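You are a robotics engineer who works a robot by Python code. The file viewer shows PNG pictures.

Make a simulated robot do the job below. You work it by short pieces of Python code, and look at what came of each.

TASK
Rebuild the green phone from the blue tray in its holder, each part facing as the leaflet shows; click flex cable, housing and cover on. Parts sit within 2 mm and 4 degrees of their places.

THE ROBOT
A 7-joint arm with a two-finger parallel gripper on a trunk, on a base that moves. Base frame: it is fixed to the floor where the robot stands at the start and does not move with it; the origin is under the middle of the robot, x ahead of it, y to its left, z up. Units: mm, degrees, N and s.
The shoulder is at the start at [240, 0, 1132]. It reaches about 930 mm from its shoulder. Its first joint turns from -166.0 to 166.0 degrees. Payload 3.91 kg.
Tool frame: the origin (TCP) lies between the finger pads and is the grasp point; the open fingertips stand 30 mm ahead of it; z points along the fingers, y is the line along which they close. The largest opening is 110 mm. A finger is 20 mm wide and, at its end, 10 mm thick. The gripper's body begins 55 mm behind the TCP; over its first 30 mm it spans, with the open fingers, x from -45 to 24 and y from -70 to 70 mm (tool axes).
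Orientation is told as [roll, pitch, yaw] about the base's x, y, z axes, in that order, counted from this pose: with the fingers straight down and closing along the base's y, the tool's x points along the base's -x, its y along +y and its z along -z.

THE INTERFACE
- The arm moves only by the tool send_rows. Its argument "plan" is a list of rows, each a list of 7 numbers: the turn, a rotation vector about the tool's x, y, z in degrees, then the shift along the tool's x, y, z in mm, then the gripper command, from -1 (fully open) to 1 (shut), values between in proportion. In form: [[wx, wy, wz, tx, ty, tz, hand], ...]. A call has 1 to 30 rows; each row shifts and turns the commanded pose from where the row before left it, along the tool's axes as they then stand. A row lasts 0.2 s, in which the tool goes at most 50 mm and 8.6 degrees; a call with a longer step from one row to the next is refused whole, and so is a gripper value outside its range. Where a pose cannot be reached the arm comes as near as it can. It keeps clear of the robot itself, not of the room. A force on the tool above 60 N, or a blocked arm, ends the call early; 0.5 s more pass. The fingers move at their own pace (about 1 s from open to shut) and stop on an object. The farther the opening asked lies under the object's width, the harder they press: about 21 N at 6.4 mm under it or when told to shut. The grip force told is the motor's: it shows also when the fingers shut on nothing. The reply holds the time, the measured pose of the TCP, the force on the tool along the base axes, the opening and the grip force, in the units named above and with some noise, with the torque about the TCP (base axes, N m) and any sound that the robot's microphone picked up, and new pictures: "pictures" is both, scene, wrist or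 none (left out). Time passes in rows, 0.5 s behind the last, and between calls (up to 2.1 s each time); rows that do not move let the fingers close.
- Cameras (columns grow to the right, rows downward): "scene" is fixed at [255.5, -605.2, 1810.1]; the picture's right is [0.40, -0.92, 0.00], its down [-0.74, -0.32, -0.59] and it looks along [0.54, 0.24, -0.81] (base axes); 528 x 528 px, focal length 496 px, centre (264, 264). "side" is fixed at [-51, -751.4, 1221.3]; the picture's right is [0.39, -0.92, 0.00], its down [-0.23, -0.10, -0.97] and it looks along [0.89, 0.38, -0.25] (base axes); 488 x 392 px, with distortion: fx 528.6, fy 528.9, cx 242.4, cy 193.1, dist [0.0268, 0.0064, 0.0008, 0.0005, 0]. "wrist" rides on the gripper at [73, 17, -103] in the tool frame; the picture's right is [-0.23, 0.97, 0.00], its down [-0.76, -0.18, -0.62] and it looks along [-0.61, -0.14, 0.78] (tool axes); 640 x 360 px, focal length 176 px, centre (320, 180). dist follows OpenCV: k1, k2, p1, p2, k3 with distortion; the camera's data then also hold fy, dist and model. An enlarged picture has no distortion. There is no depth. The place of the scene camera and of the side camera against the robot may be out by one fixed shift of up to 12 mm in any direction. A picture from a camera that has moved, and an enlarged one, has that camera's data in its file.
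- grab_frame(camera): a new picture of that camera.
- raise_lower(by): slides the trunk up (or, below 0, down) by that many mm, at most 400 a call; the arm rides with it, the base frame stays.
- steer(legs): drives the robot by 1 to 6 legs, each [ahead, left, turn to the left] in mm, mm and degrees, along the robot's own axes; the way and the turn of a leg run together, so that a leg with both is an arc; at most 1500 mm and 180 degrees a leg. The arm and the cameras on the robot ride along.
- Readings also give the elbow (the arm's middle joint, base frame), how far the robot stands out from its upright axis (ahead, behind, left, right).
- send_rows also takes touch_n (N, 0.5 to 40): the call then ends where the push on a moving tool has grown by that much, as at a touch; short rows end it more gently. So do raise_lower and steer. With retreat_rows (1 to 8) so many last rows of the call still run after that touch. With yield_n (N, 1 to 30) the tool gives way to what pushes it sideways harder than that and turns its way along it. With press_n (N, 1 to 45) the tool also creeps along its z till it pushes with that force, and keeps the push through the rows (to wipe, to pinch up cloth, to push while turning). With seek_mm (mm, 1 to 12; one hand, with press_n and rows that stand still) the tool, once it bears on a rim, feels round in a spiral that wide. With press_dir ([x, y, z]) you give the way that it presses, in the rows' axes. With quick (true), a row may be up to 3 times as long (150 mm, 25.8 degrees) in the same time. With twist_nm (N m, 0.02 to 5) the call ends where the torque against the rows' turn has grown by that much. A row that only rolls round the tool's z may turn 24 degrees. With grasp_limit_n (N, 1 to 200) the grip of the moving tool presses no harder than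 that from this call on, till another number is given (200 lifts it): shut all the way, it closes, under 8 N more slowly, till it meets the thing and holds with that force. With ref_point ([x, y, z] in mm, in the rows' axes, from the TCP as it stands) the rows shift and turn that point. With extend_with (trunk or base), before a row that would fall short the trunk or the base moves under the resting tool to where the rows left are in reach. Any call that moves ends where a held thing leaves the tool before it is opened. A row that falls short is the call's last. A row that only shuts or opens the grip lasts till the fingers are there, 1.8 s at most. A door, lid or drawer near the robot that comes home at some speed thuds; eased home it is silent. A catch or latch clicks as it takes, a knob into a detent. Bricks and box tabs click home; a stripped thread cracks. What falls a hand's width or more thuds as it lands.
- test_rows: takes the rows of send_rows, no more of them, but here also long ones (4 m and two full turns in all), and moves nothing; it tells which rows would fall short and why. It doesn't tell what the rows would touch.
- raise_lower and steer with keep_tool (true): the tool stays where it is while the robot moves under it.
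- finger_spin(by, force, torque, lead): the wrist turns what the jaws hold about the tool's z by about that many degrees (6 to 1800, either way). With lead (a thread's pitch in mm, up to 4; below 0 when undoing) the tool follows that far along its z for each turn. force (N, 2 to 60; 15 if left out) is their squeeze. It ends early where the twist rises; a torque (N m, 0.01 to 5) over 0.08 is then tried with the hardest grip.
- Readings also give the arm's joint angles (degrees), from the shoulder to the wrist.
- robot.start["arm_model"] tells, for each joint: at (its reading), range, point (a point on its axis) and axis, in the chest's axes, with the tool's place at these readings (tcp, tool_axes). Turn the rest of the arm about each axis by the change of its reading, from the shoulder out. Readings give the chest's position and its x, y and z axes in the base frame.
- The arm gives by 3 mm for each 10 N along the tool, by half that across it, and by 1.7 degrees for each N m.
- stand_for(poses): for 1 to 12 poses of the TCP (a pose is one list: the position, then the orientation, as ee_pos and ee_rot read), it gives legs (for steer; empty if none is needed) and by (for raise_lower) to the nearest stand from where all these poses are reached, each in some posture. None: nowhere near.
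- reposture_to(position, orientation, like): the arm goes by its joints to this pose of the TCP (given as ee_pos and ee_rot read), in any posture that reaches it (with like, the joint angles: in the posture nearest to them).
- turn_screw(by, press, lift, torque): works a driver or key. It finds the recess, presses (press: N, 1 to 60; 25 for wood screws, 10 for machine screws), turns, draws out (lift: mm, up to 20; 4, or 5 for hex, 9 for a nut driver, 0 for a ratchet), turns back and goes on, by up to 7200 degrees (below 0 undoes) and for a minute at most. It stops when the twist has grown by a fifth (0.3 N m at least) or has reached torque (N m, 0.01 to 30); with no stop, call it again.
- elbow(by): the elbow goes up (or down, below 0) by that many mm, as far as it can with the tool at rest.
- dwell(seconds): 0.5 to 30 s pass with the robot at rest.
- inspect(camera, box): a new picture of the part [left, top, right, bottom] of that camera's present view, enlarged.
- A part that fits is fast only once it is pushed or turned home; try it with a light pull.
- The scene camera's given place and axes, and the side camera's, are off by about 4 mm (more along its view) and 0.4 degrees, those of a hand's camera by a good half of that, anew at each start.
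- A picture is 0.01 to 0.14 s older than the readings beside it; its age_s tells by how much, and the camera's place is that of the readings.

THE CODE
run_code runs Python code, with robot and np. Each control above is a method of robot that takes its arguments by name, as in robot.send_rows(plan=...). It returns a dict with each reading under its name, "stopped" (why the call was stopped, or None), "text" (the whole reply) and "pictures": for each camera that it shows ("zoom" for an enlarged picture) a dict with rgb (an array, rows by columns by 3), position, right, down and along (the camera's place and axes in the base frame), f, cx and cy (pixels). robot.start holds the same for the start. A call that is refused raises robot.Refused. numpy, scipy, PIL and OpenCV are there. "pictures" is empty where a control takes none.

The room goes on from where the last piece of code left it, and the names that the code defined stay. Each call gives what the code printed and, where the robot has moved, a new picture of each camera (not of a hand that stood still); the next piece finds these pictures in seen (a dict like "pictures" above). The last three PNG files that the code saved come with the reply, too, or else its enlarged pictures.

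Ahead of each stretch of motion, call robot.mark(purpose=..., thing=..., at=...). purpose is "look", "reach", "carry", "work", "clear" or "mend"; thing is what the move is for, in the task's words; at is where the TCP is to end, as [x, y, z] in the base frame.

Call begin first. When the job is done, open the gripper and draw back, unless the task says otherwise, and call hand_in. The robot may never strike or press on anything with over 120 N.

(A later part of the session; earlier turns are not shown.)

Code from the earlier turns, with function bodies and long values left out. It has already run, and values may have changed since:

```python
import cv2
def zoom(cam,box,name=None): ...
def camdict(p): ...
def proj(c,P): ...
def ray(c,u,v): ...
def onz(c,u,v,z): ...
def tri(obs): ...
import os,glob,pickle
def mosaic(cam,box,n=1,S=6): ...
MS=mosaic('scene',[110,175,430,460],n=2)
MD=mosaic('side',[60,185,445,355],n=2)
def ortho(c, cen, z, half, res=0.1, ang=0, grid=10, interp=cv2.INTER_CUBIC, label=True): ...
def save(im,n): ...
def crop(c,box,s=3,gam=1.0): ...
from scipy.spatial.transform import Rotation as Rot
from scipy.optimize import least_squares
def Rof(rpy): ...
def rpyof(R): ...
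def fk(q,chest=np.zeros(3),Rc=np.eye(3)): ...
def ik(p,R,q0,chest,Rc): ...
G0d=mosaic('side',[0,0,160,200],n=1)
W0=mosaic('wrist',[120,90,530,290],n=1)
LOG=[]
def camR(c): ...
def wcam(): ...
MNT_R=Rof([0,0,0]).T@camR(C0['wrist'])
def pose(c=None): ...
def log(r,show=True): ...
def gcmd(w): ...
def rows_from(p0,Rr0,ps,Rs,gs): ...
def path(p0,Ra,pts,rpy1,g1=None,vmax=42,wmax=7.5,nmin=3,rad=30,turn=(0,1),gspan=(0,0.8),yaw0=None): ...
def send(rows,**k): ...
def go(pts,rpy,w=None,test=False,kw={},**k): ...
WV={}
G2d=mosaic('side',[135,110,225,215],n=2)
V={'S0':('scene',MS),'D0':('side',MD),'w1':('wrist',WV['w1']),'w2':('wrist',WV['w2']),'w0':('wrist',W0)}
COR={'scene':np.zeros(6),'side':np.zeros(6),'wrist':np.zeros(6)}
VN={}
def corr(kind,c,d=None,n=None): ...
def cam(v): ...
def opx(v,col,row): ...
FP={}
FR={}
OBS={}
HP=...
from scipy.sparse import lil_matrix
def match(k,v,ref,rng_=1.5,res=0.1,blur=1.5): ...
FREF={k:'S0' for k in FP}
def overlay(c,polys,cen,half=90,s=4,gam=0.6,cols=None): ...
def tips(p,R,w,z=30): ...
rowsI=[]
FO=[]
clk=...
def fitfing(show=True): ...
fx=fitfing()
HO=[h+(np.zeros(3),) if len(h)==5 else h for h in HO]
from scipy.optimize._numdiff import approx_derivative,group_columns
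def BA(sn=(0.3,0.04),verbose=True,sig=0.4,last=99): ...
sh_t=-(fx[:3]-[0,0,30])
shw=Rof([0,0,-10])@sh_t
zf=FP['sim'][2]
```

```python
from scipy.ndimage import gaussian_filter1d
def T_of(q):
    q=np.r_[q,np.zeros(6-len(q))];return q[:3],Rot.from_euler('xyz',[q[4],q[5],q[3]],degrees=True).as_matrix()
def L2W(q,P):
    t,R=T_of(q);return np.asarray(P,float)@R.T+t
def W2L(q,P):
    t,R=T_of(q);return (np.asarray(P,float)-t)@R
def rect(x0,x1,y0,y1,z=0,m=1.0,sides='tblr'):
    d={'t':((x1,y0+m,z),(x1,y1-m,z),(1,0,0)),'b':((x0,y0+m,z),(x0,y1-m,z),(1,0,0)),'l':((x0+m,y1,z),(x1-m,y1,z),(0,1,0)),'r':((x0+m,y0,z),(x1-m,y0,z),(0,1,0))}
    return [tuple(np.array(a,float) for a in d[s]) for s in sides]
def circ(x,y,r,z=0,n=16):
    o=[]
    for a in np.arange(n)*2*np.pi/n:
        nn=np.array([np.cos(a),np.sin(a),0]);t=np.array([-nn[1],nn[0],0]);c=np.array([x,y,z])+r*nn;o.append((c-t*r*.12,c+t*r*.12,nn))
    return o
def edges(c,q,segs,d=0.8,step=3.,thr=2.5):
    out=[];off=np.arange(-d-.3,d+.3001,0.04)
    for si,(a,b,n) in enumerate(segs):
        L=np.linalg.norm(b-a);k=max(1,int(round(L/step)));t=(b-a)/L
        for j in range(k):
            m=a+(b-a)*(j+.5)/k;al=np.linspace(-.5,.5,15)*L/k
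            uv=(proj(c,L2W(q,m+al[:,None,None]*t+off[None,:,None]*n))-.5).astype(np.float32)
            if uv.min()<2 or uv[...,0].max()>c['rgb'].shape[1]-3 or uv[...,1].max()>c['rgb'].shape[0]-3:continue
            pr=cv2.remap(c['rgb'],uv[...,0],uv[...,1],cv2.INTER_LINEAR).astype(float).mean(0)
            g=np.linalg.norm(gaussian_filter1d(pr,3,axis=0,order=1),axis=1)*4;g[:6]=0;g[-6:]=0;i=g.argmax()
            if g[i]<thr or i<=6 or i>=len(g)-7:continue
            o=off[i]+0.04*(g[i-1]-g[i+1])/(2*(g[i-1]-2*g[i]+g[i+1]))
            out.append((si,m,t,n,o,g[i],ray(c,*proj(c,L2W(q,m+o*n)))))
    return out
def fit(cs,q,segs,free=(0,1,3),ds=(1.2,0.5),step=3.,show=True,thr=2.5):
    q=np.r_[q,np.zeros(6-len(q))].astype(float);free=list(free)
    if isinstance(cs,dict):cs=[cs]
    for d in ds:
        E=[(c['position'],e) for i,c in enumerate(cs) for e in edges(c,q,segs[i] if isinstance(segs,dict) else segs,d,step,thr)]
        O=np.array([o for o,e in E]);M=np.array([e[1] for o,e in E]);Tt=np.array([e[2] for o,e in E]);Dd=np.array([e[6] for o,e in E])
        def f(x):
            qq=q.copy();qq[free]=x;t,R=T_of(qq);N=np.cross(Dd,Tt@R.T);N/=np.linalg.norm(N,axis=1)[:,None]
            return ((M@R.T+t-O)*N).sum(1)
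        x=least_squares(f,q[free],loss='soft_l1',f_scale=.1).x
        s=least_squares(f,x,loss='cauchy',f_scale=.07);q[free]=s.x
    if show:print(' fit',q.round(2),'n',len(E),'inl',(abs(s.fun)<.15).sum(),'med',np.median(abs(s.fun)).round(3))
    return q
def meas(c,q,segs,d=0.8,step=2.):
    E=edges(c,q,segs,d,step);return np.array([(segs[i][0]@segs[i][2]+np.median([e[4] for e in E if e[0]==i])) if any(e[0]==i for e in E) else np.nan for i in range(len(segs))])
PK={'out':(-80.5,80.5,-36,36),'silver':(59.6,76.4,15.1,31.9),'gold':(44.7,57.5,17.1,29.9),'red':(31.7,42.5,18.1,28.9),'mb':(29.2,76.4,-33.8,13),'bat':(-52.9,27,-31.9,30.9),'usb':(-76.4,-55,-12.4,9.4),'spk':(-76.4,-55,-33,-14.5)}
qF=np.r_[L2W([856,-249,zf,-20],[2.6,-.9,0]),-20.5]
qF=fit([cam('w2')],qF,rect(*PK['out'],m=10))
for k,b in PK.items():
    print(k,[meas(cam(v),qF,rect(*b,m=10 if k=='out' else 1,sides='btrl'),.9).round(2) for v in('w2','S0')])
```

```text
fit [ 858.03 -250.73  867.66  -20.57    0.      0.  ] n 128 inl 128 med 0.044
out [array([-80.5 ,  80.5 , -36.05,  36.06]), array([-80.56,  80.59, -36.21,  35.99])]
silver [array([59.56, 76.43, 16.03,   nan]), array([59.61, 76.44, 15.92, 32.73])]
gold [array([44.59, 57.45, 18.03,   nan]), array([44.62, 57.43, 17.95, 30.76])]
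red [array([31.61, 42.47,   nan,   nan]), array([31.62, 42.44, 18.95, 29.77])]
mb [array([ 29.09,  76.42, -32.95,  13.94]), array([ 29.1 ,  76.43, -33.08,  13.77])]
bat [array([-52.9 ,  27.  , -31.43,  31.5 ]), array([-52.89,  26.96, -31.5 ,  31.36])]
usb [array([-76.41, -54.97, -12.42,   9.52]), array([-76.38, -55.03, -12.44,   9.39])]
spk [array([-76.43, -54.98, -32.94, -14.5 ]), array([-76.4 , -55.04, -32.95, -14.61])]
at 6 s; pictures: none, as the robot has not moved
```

```python
PK={'out':(-80.5,80.5,-36,36),'silver':(59.6,76.4,16.1,32.9),'gold':(44.6,57.4,18.1,30.9),'red':(31.6,42.4,19.1,29.9),'mb':(29.1,76.4,-32.9,13.9),'bat':(-52.9,26.9,-31.4,31.4),'usb':(-76.4,-55.1,-12.4,9.4),'spk':(-76.4,-55.1,-32.9,-14.6)}
SEGF=sum([rect(*b,m=10 if k=='out' else 1) for k,b in PK.items()],[])
qF6=fit([cam(v) for v in('w2','S0','D0')],qF,SEGF,free=range(6),ds=(.6,.4))
qF=fit([cam(v) for v in('w2','S0','D0')],qF,SEGF,free=range(4),ds=(.6,.4))
print('pocket floor');q=fit([cam(v) for v in('w2','S0','D0')],qF-[0,0,4.2,0,0,0],rect(-48,22,-26,26,m=3),free=range(4))
qH=np.r_[L2W([822,-349,867.5,-22],[-3,-2.6,0]),-22.5]
SEGH=rect(-89,89,-46,46,m=6)
qH=fit([cam(v) for v in('w2','S0','D0')],qH,SEGH,free=range(4))
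fit([cam(v) for v in('w2','S0','D0')],qH,SEGH,free=range(6))
for v in('w2','S0'):
    print(v,meas(cam(v),qH,SEGH).round(2),[meas(cam(v),qH,rect(*b,sides='btrl')).round(2) for b in((81,87,-20,20),(-87,-81,-28.5,-2),(-70,-50,36.3,42.5),(-70,-50,-42.5,-36.3))])
def plane(c,O,U,Vv,ur,vr,res=0.05,tick=(5,1),gam=0.6):
    # U to the right, Vv up
    u=np.arange(ur[0],ur[1],res)+res/2;v=np.arange(vr[1],vr[0],-res)-res/2
    P=O+u[None,:,None]*U+v[:,None,None]*Vv;uv=(proj(c,P)-.5).astype(np.float32)
    im=(255*(cv2.remap(c['rgb'],uv[...,0],uv[...,1],cv2.INTER_CUBIC)/255.)**gam).astype(np.uint8)
    for b in np.arange(np.ceil(vr[0]/tick[1])*tick[1],vr[1],tick[1]):
        r=int(round((vr[1]-b)/res));cv2.putText(im,'%g'%b,(0,r+4),0,.38,(255,255,0),1)
        for a in np.arange(np.ceil(ur[0]/tick[0])*tick[0],ur[1],tick[0]):cv2.drawMarker(im,(int(round((a-ur[0])/res)),r),(255,0,255),0,5,1)
    for a in np.arange(np.ceil(ur[0]/tick[0])*tick[0],ur[1],tick[0]):cv2.putText(im,'%g'%a,(int((a-ur[0])/res)-8,11),0,.38,(255,255,0),1)
    return im
def face(c,q,side,d,ur,vr,**k):
    t,R=T_of(q)
    if side=='b':return plane(c,t+R@[d,0,0],-R[:,1],R[:,2],ur,vr,**k)
    if side=='r':return plane(c,t+R@[0,d,0],R[:,0],R[:,2],ur,vr,**k)
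    if side=='l':return plane(c,t+R@[0,d,0],-R[:,0],R[:,2],ur,vr,**k)
    if side=='t':return plane(c,t+R@[d,0,0],R[:,1],R[:,2],ur,vr,**k)
D=cam('D0')
save(np.vstack([face(D,qF,'b',-80.5,(-40,40),(-10,3)),face(D,qH,'b',-89,(-30,50),(-17,5)),face(D,qH,'b',-70,(-50,30),(-3,5)),face(D,qF,'b',26.9,(-40,40),(-7,2))]),'a.png')
```

```text
fit [ 858.09 -250.78  867.55  -20.61    0.04    0.01] n 1116 inl 1116 med 0.036
 fit [ 858.09 -250.78  867.55  -20.61    0.      0.  ] n 1116 inl 1115 med 0.039
pocket floor
 fit [ 858.04 -250.85  863.41  -20.6     0.      0.  ] n 194 inl 165 med 0.054
 fit [ 817.97 -350.21  867.59  -22.64    0.      0.  ] n 460 inl 422 med 0.063
 fit [ 817.92 -350.28  867.61  -22.61    0.06    0.01] n 460 inl 394 med 0.041
w2 [ 89.04 -89.04  46.1  -46.12] [array([80.92, 87.69,   nan, 20.14]), array([-86.96, -80.83, -29.06,  -2.18]), array([-70.  , -49.81,  35.84,  42.35]), array([-69.95, -49.74,    nan, -36.63])]
S0 [ 89.14 -89.02  46.07 -46.14] [array([ 81.  ,  87.48, -19.96,  20.51]), array([-86.8 , -80.51, -28.04,  -1.59]), array([-69.94, -49.6 ,  36.41,  42.9 ]), array([-69.88, -49.55, -42.44, -36.04])]
at 6 s; pictures: a.png
```

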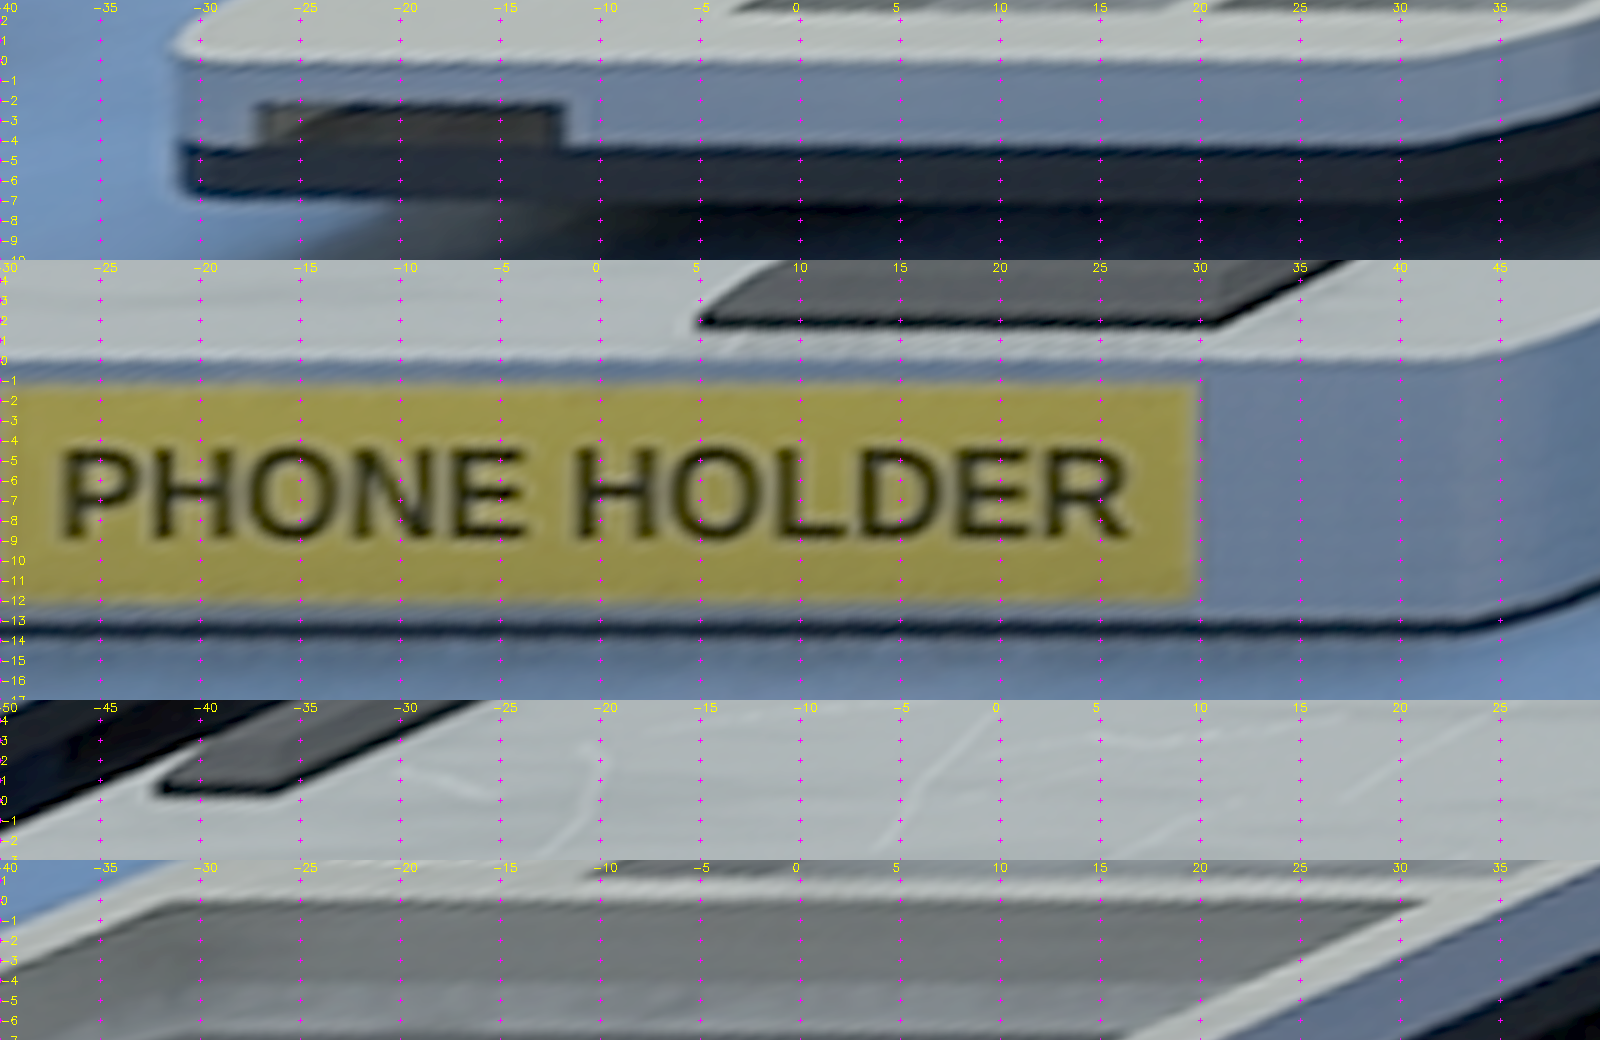

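```python
ZT=853.6
def s0(col,row,z): return onz(cam('S0'),*opx('S0',col,row),z)
Q={'mb':np.r_[s0(1075,472,863.3),-28],'silver':np.r_[s0(1007,586,864),-8],'gold':np.r_[s0(540,212,857.4),-22],'red':np.r_[FP['red'],-22],'spk':np.r_[FP['spk'],-76],'usb':np.r_[s0(1348,882,856.3),180],
'bat':np.r_[s0(1246,536,864.7),-17],'flex':np.r_[s0(1124,587,861),-25],'simt':np.r_[s0(1425,570,855.1),-35],'hous':np.r_[s0(1097,799,863.5),68],'cover':np.r_[s0(261,322,862),-18]}
def show(ks,vs,half,res):
    return np.vstack([np.hstack([ortho(cam(v),Q[k],Q[k][2],half,res,ang=Q[k][3],grid=5 if res<.07 else 10) for k in ks]) for v in vs])
save(show(['silver','gold','red','spk','usb','simt'],['S0','w2','w1','D0'],16,.1),'a.png')
save(show(['mb','bat','flex'],['S0','w2'],(52,36),.13),'b.png')
save(np.vstack([np.hstack([overlay(D,[],Q[k][:3],70,4,0.7) for k in ks]) for ks in(['silver','gold','red'],['spk','usb','simt'])]),'c.png')
```

```text
at 6 s; pictures: a.png, b.png, c.png
```

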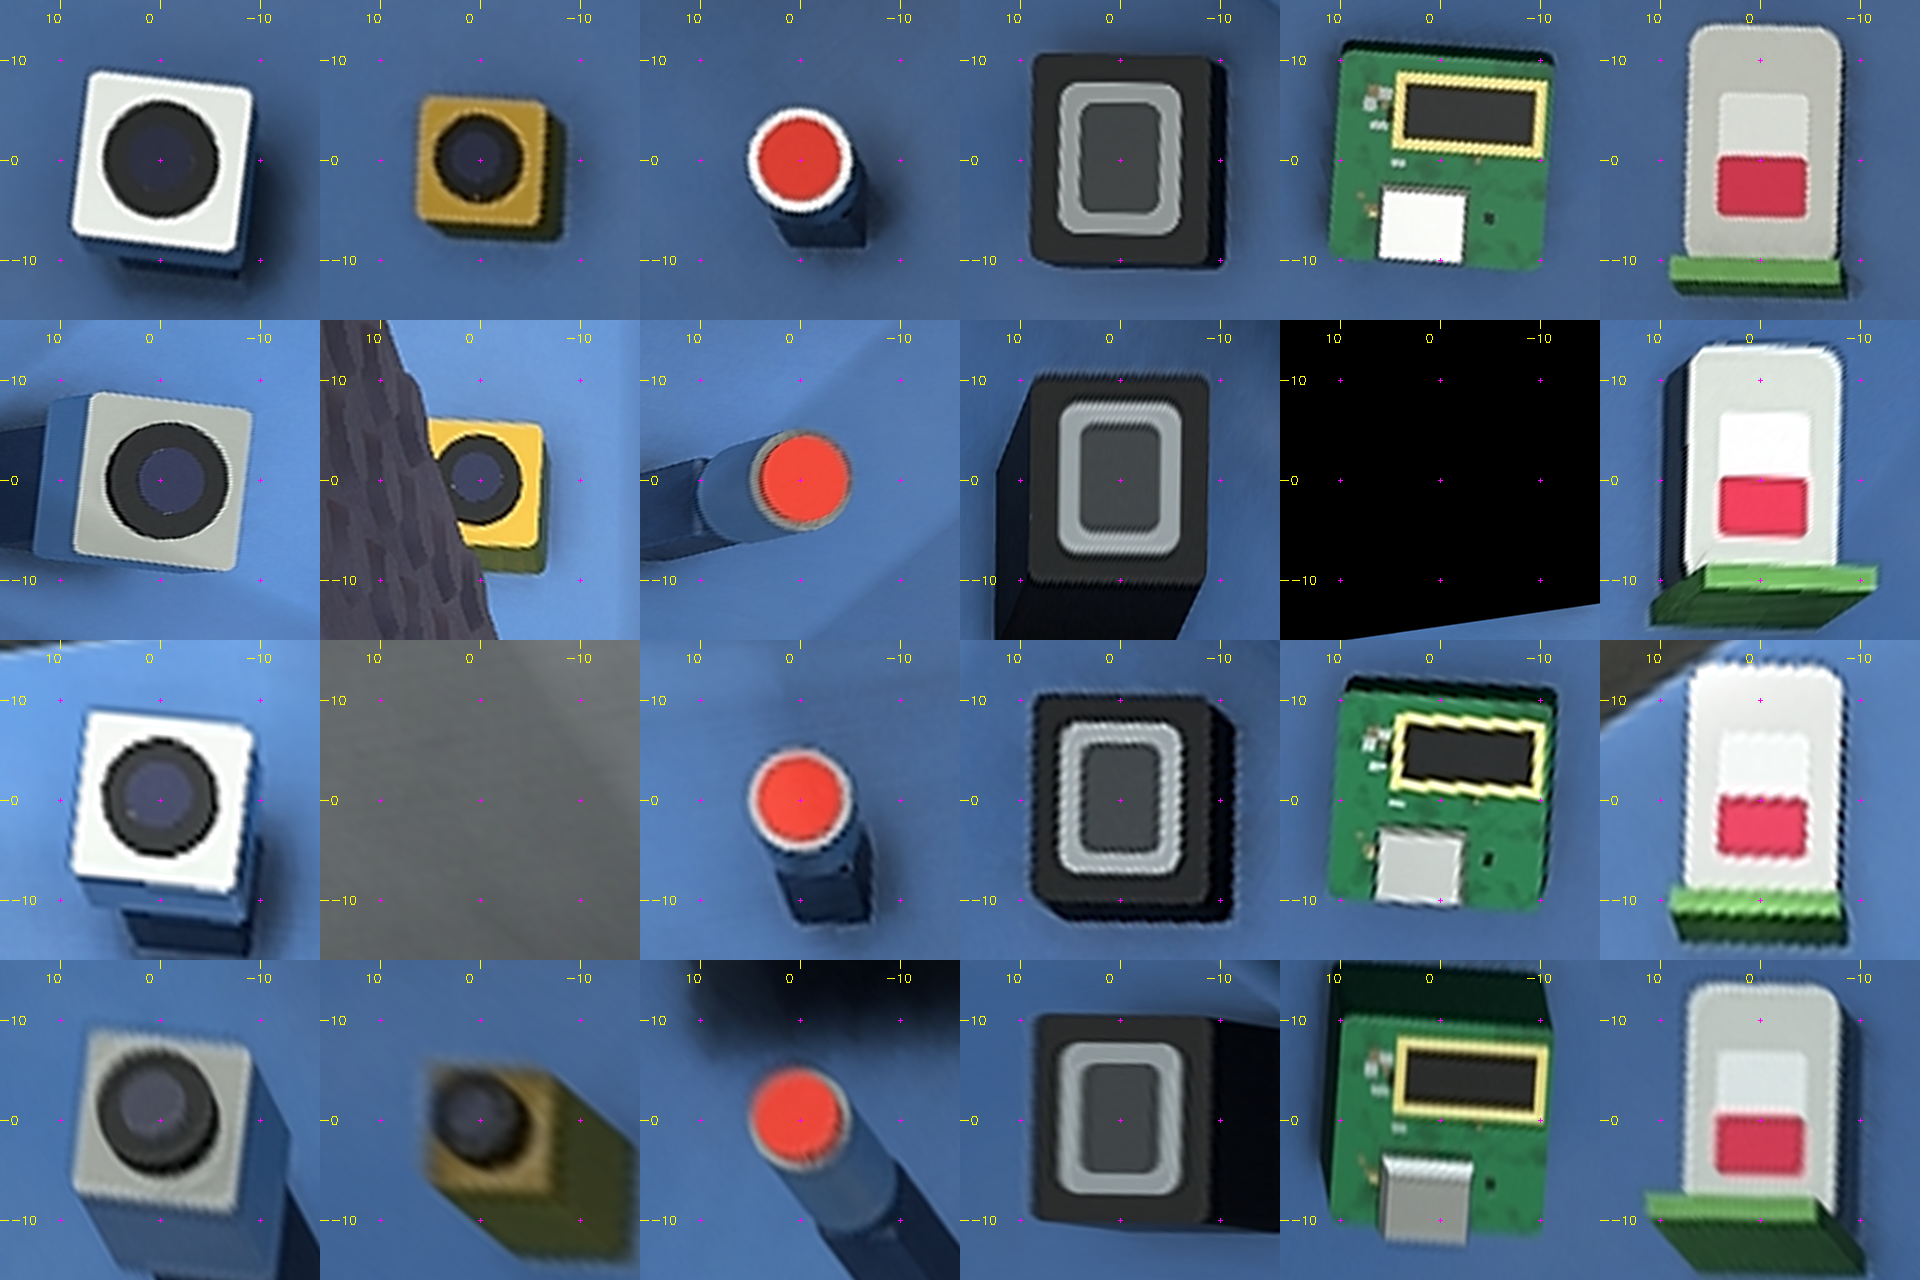

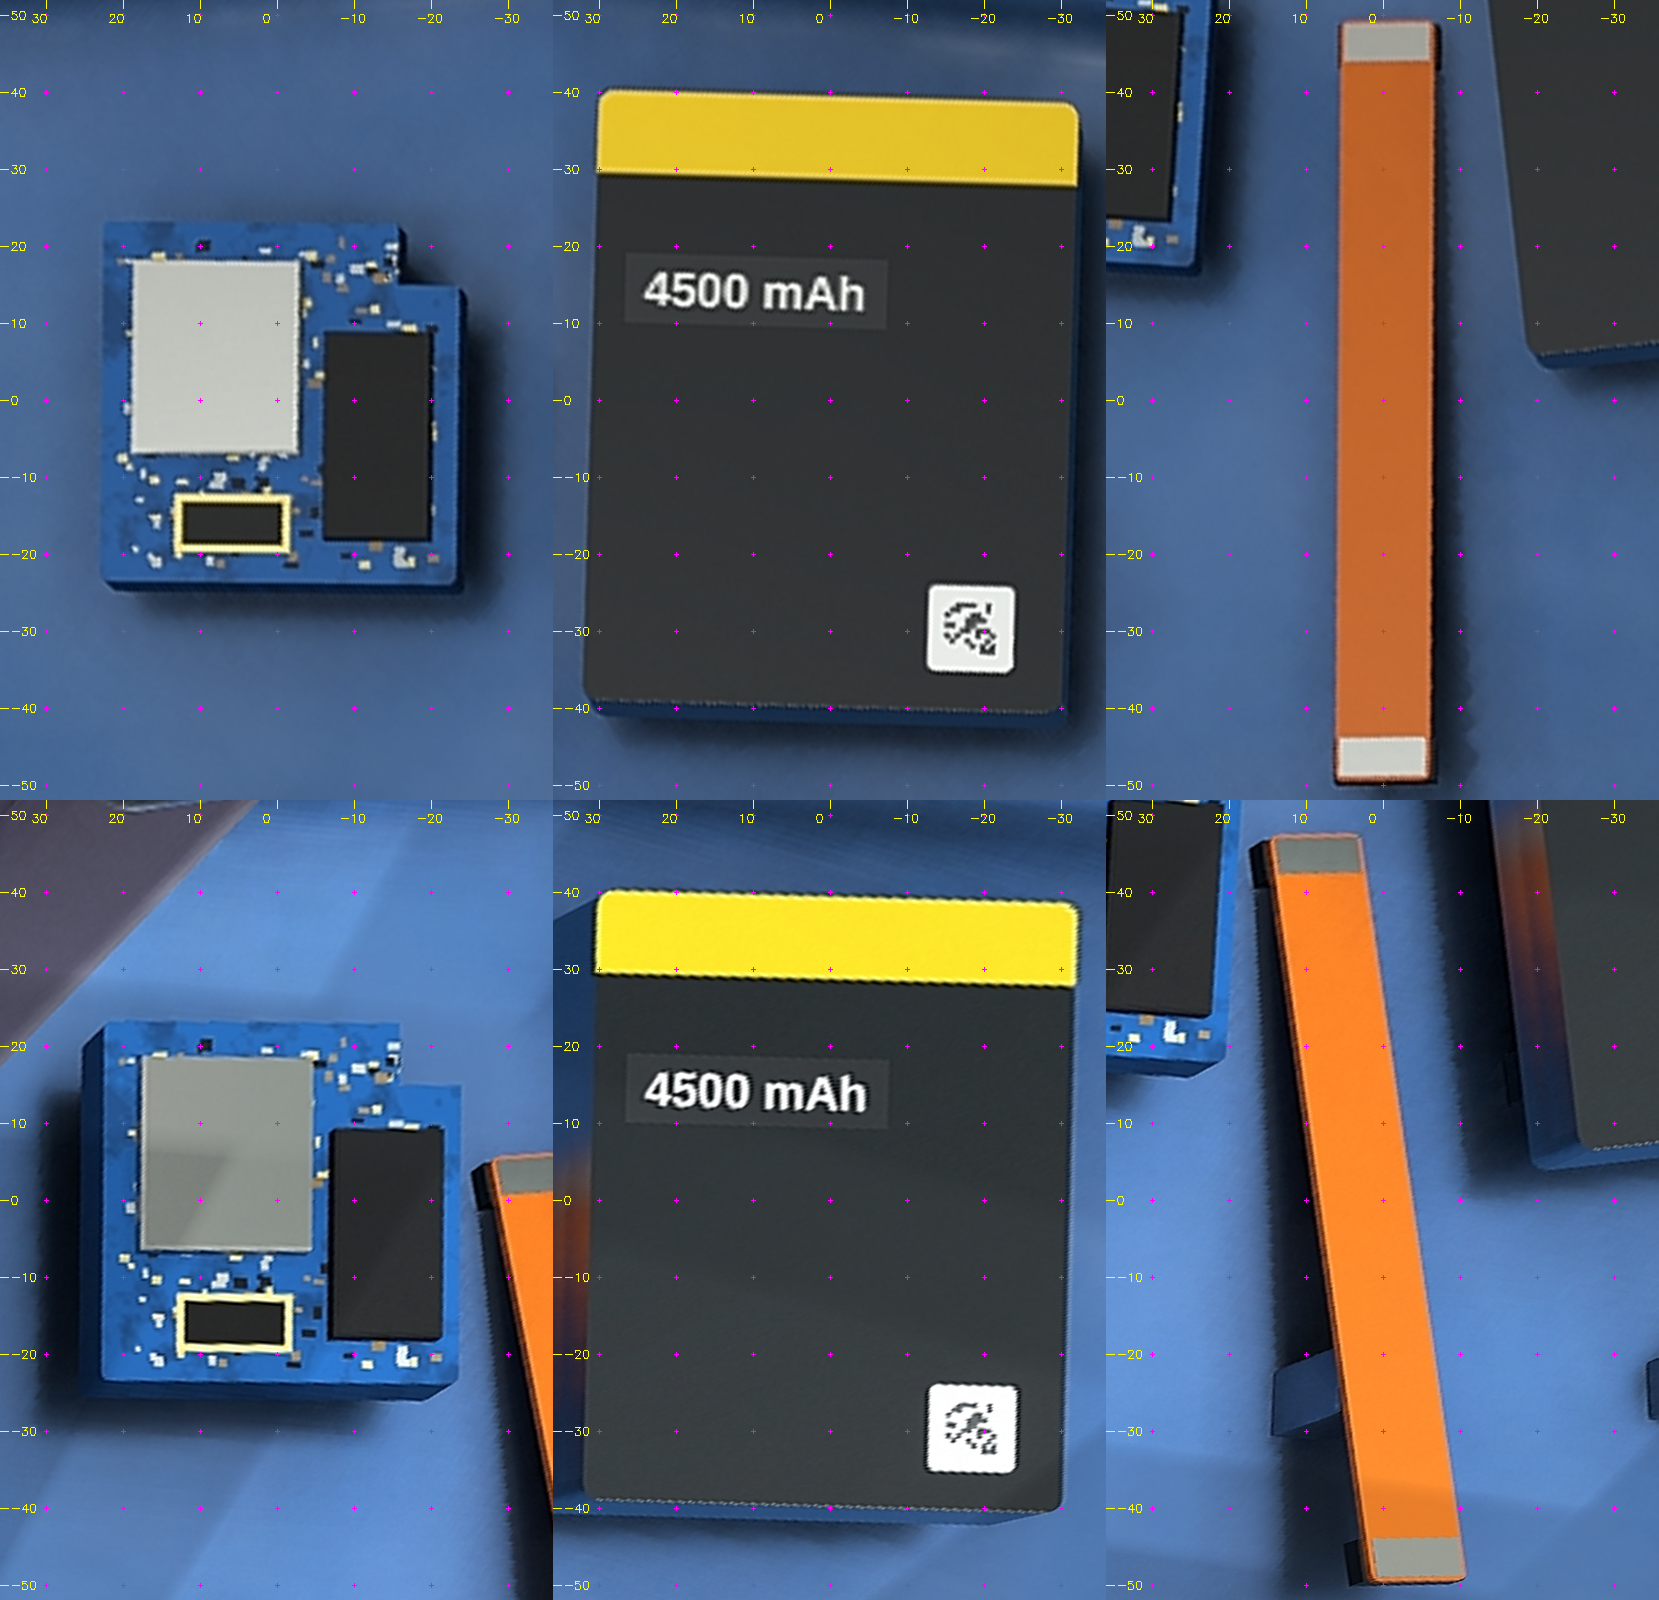

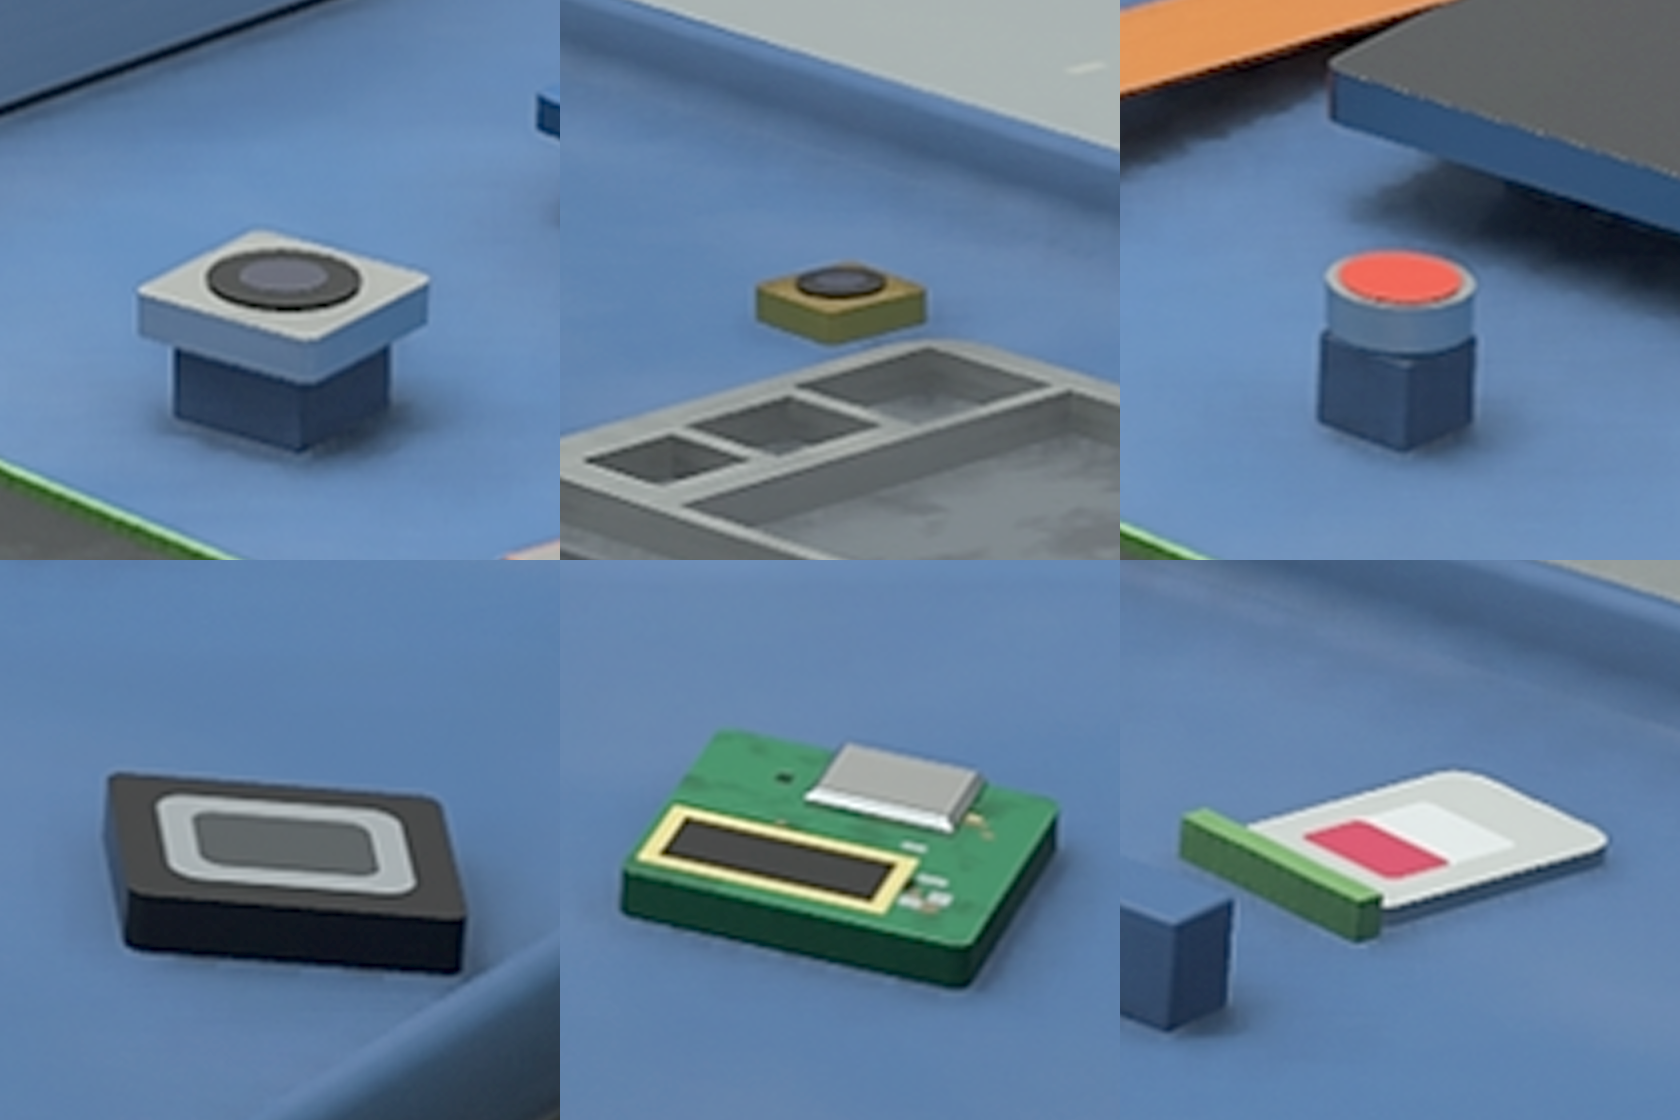

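```python
def nudge(k,dx=0,dy=0,dz=0,da=0):
    q=np.r_[Q[k],np.zeros(6-len(Q[k]))];q[:3]=L2W(q,[dx,dy,dz]);q[3]+=da;Q[k]=q
SEG={'silver':rect(-8,8,-8,8,m=1.5),'gold':rect(-6,6,-6,6,m=1.5),'red':circ(0,0,4.2),'spk':rect(-10.25,10.25,-8.75,8.75,m=2)+rect(-7.5,7.5,-6,6,m=2.5)+rect(-5.5,5.5,-4,4,m=1.5),
'usb':rect(-10.25,10.25,-10.5,10.5,m=1.5),'mb':rect(-23.25,23.25,-23,23,m=1.5,sides='bl')+rect(-23.25,23.25,-15,23,m=1.5,sides='t')+rect(-23.25,15.25,-23,23,m=1.5,sides='r'),
'bat':rect(-39.5,39.5,-31,31,m=3),'flex':rect(-49.5,49.5,-6,6,m=1.2),'simt':rect(-11.5,11.5,-7.5,7.5,m=3,sides='tlr')}
nudge('silver',-.2,-.2,0,-6.5);nudge('gold',-.2,0,-.4,-2);nudge('spk',.2,0,0,-1);nudge('usb',0,0,.2,-4.5);nudge('mb',0,-.5,.1,-.5);nudge('bat',0,0,0,-1.5);nudge('simt',2,-.3,0,-1.8)
CS=[cam(v) for v in('S0','w2','D0','w1')]
for k,vs in(('silver',[0,1,2,3]),('gold',[0,1,2]),('red',[0,1,2,3]),('spk',[0,1,2,3]),('usb',[0,2,3]),('mb',[0,1,2]),('bat',[0,1,2]),('simt',[0,1,2,3])):
    print(k,end='');Q[k]=fit([CS[i] for i in vs],Q[k],SEG[k],free=range(3) if k=='red' else range(4),ds=(.7,.4),step=2)
    if k!='red':print('    ',[meas(CS[i],Q[k],SEG[k],.5).round(2) for i in vs[:2]])
# flex: ends
def fo(v,x,y): return (cam(v),*proj(cam(v),L2W(Q['flex'],[x,y,0])))
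A,ra=tri([fo('S0',46.5,-.4),fo('w2',44.9,8.3)]);B,rb=tri([fo('S0',-46.3,.1),fo('w2',-46.3,-4.4)]);print(A,B,np.linalg.norm(A-B),ra,rb)
d=A-B;Q['flex']=np.r_[(A+B)/2,np.degrees(np.arctan2(d[1],d[0])),0,-np.degrees(np.arcsin(d[2]/np.linalg.norm(d)))]
Q['flex']=fit(CS,Q['flex'],SEG['flex'],free=range(6),ds=(.6,.4));print([meas(c,Q['flex'],SEG['flex'],.5).round(2) for c in CS])
save(np.vstack([np.hstack([face(D,Q[k],s,d,(-13,13),(-6,3),res=.05) for k,s,d in l]) for l in([('silver','b',-8),('gold','b',-6),('red','b',-5)],[('spk','r',-8.75),('usb','t',10.25),('simt','b',-13.5)],[('mb','b',-23.25),('bat','b',-39.5),('flex','b',-49.5)])]+[np.hstack([face(D,Q['simt'],'r',-7.5,(-14,12),(-6,3)),face(D,Q['flex'],'r',-6,(-52,-26),(-6,3)),face(CS[1],Q['flex'],'l',6,(26,52),(-6,3))])]),'a.png')
save(np.hstack([ortho(c,Q[k],Q[k][2],(90,45),.2,ang=Q[k][3]) for k in('hous','cover') for c in CS[:2]]),'b.png')
```

```text
silver fit [ 788.94 -451.9   864.04  -14.77    0.      0.  ] n 89 inl 49 med 0.088
     [array([ 8.36, -8.09,  8.39, -8.07]), array([ 8.34, -8.01,  8.36, -8.01])]
gold fit [ 985.11 -214.81  856.97  -25.35    0.      0.  ] n 44 inl 30 med 0.058
     [array([ 6.43, -6.02,  6.39, -6.11]), array([ 6.28, -6.07,  6.32, -5.99])]
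red fit [ 749.79 -545.96  864.73  -22.      0.      0.  ] n 62 inl 53 med 0.051
spk fit [ 716.23 -677.51  857.79  -76.68    0.      0.  ] n 237 inl 192 med 0.05
     [array([ 10.4 , -10.44,   8.92,  -8.92,   7.55,  -7.56,   6.05,  -6.02,   5.55,  -5.5 ,   4.05,  -4.  ]), array([ 10.33, -10.48,   9.02,  -8.83,   7.52,  -7.52,   6.09,  -6.04,   5.52,  -5.49,   4.02,  -4.05])]
usb fit [ 641.66 -622.14  856.65  176.19    0.      0.  ] n 103 inl 65 med 0.046
     [array([ 10.27, -10.23,  10.47, -10.85]), array([ 10.27, -10.51,  10.54, -10.72])]
mb fit [ 846.2  -486.22  863.45  -28.64    0.      0.  ] n 223 inl 164 med 0.08
     [array([-23.35,  23.02,  23.46, -23.31]), array([-23.3 ,  23.08,  23.44, -23.32])]
bat fit [ 812.8  -572.04  864.76  -18.61    0.      0.  ] n 361 inl 255 med 0.056
     [array([ 39.56, -39.95,  31.03, -31.28]), array([ 39.5 , -39.54,  31.18, -31.11])]
simt fit [ 801.85 -663.76  855.15  -36.58    0.      0.  ] n 80 inl 65 med 0.044
     [array([11.49,  7.53, -7.68]), array([11.43,  7.64, -7.58])]
[ 835.10988358 -529.71480067  855.81852573] [ 746.72833517 -490.84602862  863.57161703] 96.86170535186712 [np.float64(0.010340294370890643), np.float64(0.010340294370926761)] [np.float64(0.04351484105552094), np.float64(0.0435148410555761)]
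 fit [ 784.84 -507.82  860.14  -23.74    0.81    4.64] n 245 inl 176 med 0.049
[array([   nan, -49.44,   6.18,  -6.04]), array([  nan,   nan,  6.36, -6.03]), array([  nan,   nan,  6.01, -5.98]), array([   nan, -49.67,   6.16,  -6.07])]
at 6 s; pictures: a.png, b.png
```

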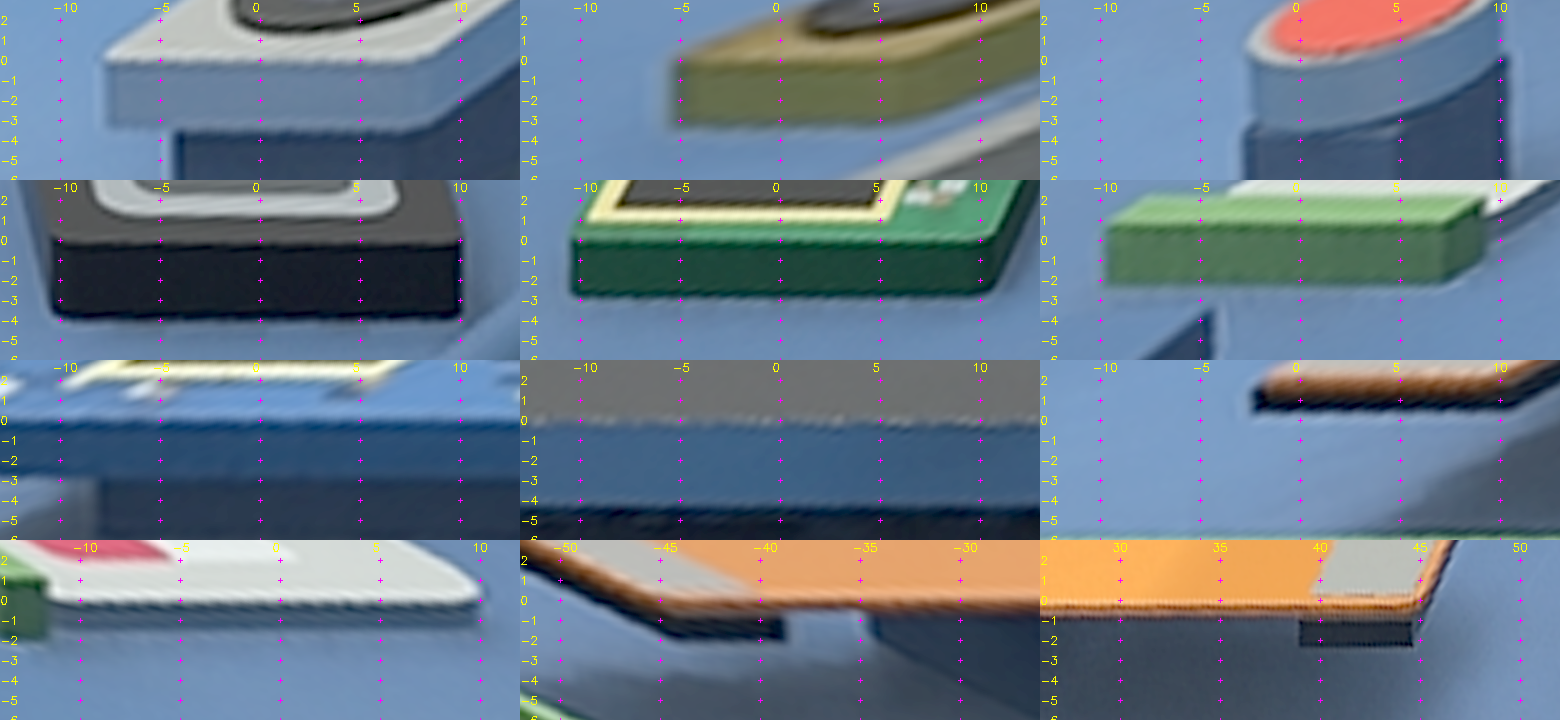

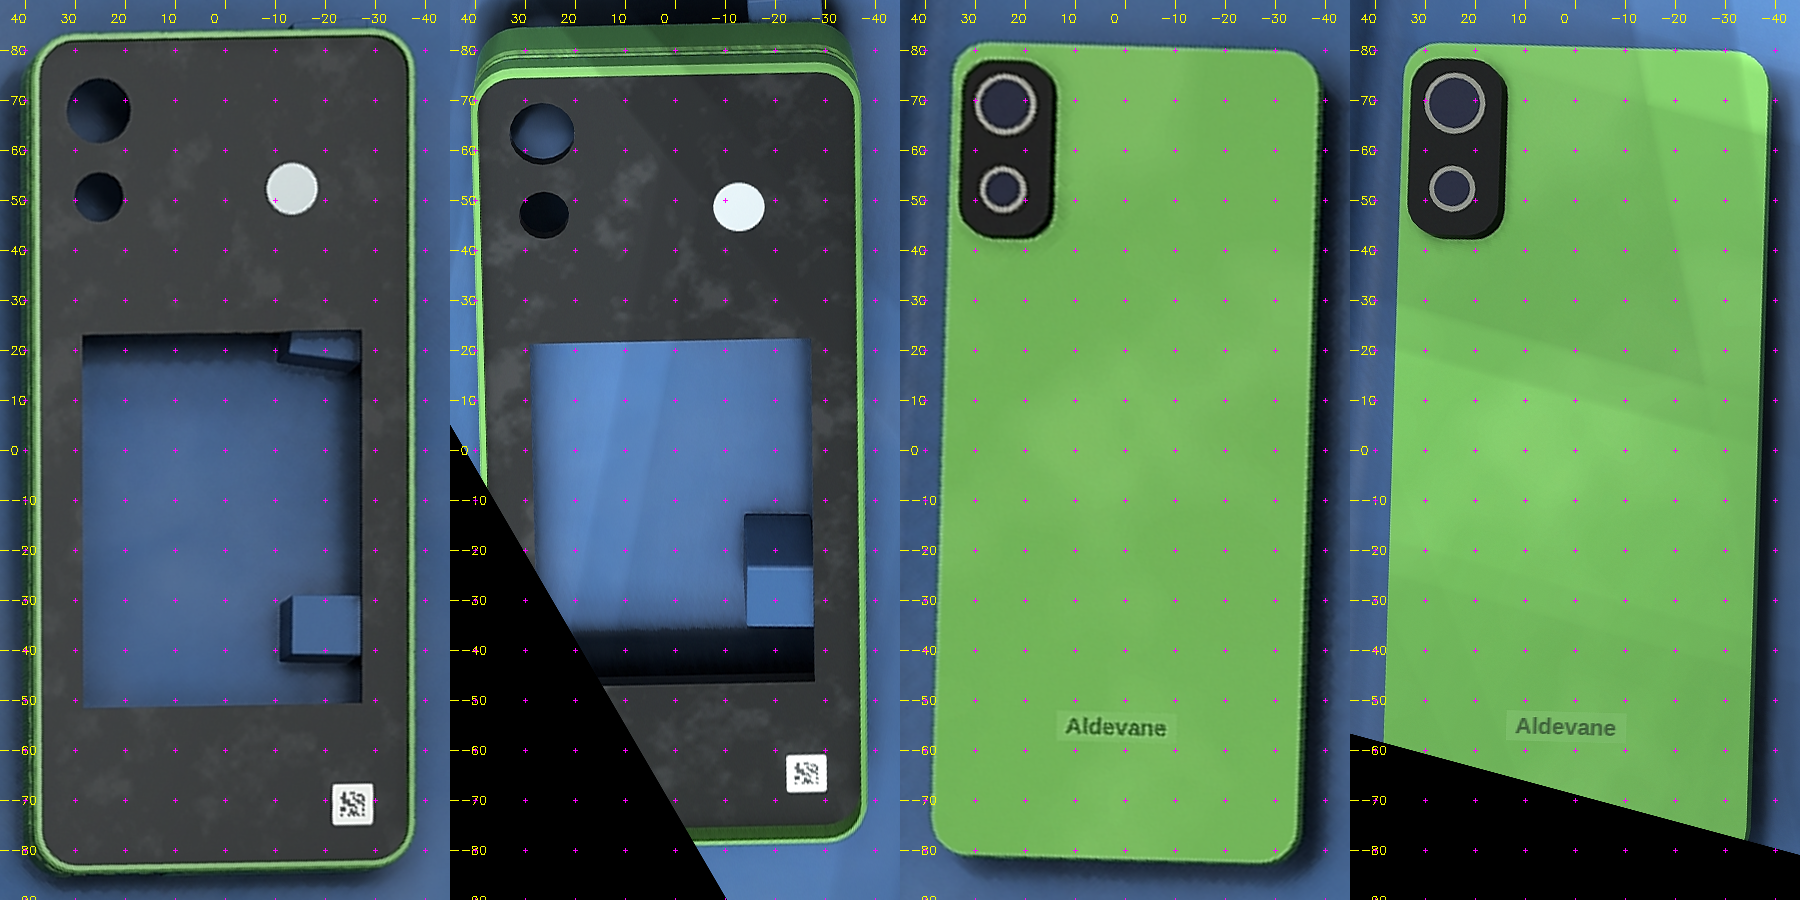

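```python
SEG.update({'silver':rect(-8.17,8.17,-8.17,8.17,m=1.5),'gold':rect(-6.17,6.17,-6.17,6.17,m=1.5),'spk':rect(-10.4,10.4,-8.9,8.9,m=2)+rect(-7.53,7.53,-6.04,6.04,m=2.5)+rect(-5.5,5.5,-4.02,4.02,m=1.5),
'usb':rect(-10.35,10.35,-10.65,10.65,m=1.5),'mb':rect(-23.4,23.4,-23.15,23.15,m=1.5,sides='bl')+rect(-23.4,23.4,-15,23.15,m=1.5,sides='t')+rect(-23.4,15.25,-23.15,23.15,m=1.5,sides='r'),
'bat':rect(-39.65,39.65,-31.15,31.15,m=3),'flex':rect(-51.4,51.4,-6.05,6.05,m=1.2)})
Q['flex']=np.r_[(A+B)/2,Q['flex'][3],0,Q['flex'][5]]
for k,vs in(('silver',[0,1,2,3]),('gold',[0,1,2]),('spk',[0,1,2,3]),('usb',[0,2,3]),('mb',[0,1,2]),('bat',[0,1,2]),('flex',[0,1,2,3])):
    print(k,end='');Q[k]=fit([CS[i] for i in vs],Q[k],SEG[k],free=range(6) if k=='flex' else range(4),ds=(.7,.4),step=2)
def dump(): pickle.dump((V,COR,VN,FP,FR,OBS,HO,HP,Q,SEG,qF,qH,LOG),open('keep/state.pkl','wb'))
dump()
tg=np.r_[qF[:2],qF[2]-5+30]
robot.mark(purpose='reach',thing='phone frame',at=tg.round(1).tolist())
r=go([tg+[0,0,30],tg],[0,0,qF[3]],vmax=25)
print(tg)
```

```text
silver fit [ 789.14 -451.77  864.05  -14.71    0.      0.  ] n 112 inl 109 med 0.031
gold fit [ 985.36 -214.72  856.93  -25.15    0.      0.  ] n 57 inl 54 med 0.039
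spk fit [ 716.24 -677.49  857.77  -76.9     0.      0.  ] n 239 inl 238 med 0.024
usb fit [ 641.78 -621.99  856.64  176.05    0.      0.  ] n 94 inl 83 med 0.034
mb fit [ 846.19 -486.36  863.48  -28.59    0.      0.  ] n 224 inl 223 med 0.031
bat fit [ 812.69 -572.11  864.7   -18.6     0.      0.  ] n 389 inl 339 med 0.028
flex fit [ 790.61 -510.26  859.59  -23.76    0.45    4.62] n 401 inl 388 med 0.054
t 7.7 stop None | ee [857.9, -250.4, 891.4] [0.1, -0.2, -20.8] | cam [ 858.16 -249.99  891.79] [  0.35  -0.15 -20.9 ] | F [0.5, 0.3, -0.2] T [0.0, 0.0, 0.02] open 86.0 0.1 {"joints allow a turn about the tool's z of": [30.0, -310.0]}
[ 858.0941427  -250.77923456  892.55270193]
at 8 s; pictures: scene, wrist, side
```

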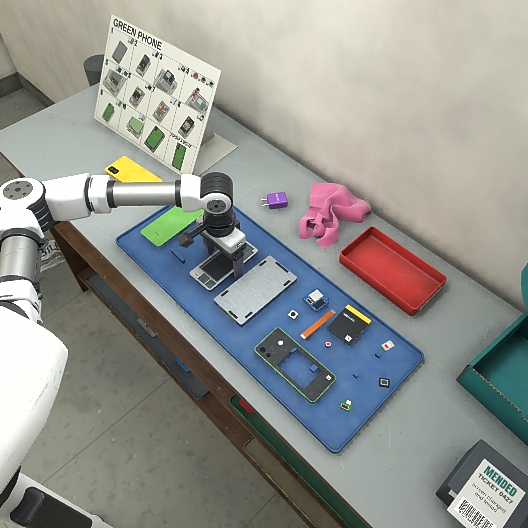

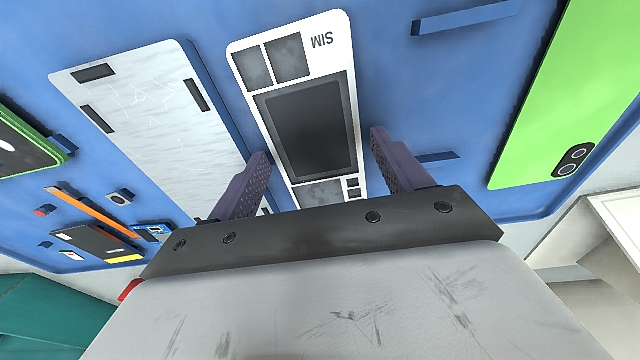

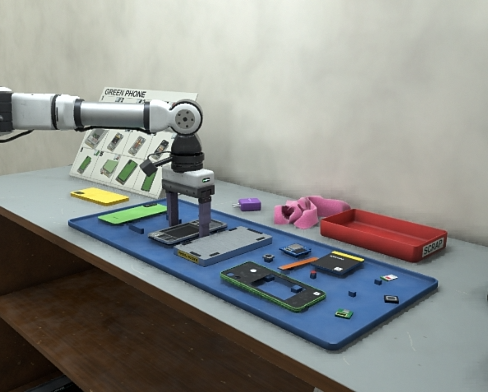

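```python
VALID=set(FP)
def addview(v,box=(0,0,640,240),ba=True,rng_=1.5):
    V[v]=('wrist',mosaic('wrist',list(box)));c=cam(v);n=0
    for k in VALID:
        uv=proj(c,FP[k])
        if not(30<uv[0]<c['rgb'].shape[1]-30 and 30<uv[1]<c['rgb'].shape[0]-30) or (FP[k]-c['position'])@c['along']<0:continue
        uv,s=match(k,v,FREF[k],rng_)
        if s>0.8:OBS[k,v]=uv;n+=1
    if ba and n:BA(last=1)
    return cam(v)
# more landmarks: holder scratches, frame corners
def addfeat(k,P,r,ref,views):
    FP[k]=np.array(P,float);FR[k]=r;FREF[k]=ref;OBS[k,ref]=proj(cam(ref),P);VALID.add(k)
    for v in views:
        uv,s=match(k,v,ref)
        if s>0.8:OBS[k,v]=uv
for i,(x,y) in enumerate([(-68,18),(-68,-2),(-12,-5),(9,24),(-38,-36)]):addfeat('hs%d'%i,L2W([822,-349,867.6,-22],[x,y,0]),7,'S0',['w2','D0'])
c=addview('w3')
print('frame by edges',fit([c],qF,SEGF,free=range(6)));print(qF)
print('raw cam',fit([corr('wrist',V['w3'][1])],qF,SEGF,free=range(6)))
```

```text
scene [ 6.72  6.9  -0.89  0.11  0.11  0.47] +- [1.16 1.56 0.7  0.08 0.06 0.06]
side [ 5.67  7.26 -2.95 -0.13  0.16 -0.14] +- [0.6  0.43 0.68 0.02 0.03 0.06]
wrist [ 2.68  0.38  3.76  0.02 -0.09 -0.03] +- [0.42 0.35 0.32 0.06 0.04 0.04]
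tip [ 0.06 -0.01 30.  ]
w3 3 med 0.05 {} [-0.15 -0.51  0.02 -0.01  0.    0.02]
 fit [ 858.36 -250.36  867.42  -20.62   -0.07    0.07] n 316 inl 316 med 0.023
frame by edges [ 858.36492278 -250.36351044  867.41895898  -20.61686652   -0.07327934    0.07174025]
[ 858.0941427  -250.77923456  867.55270193  -20.61384605    0.            0.        ]
 fit [ 858.51 -249.84  867.39  -20.63   -0.06    0.07] n 316 inl 316 med 0.023
raw cam [ 858.51216647 -249.84036527  867.3913929   -20.6322694    -0.06075888    0.07200672]
at 8 s; pictures: 281_zoom.png, 282_zoom.png, 283_zoom.png
```

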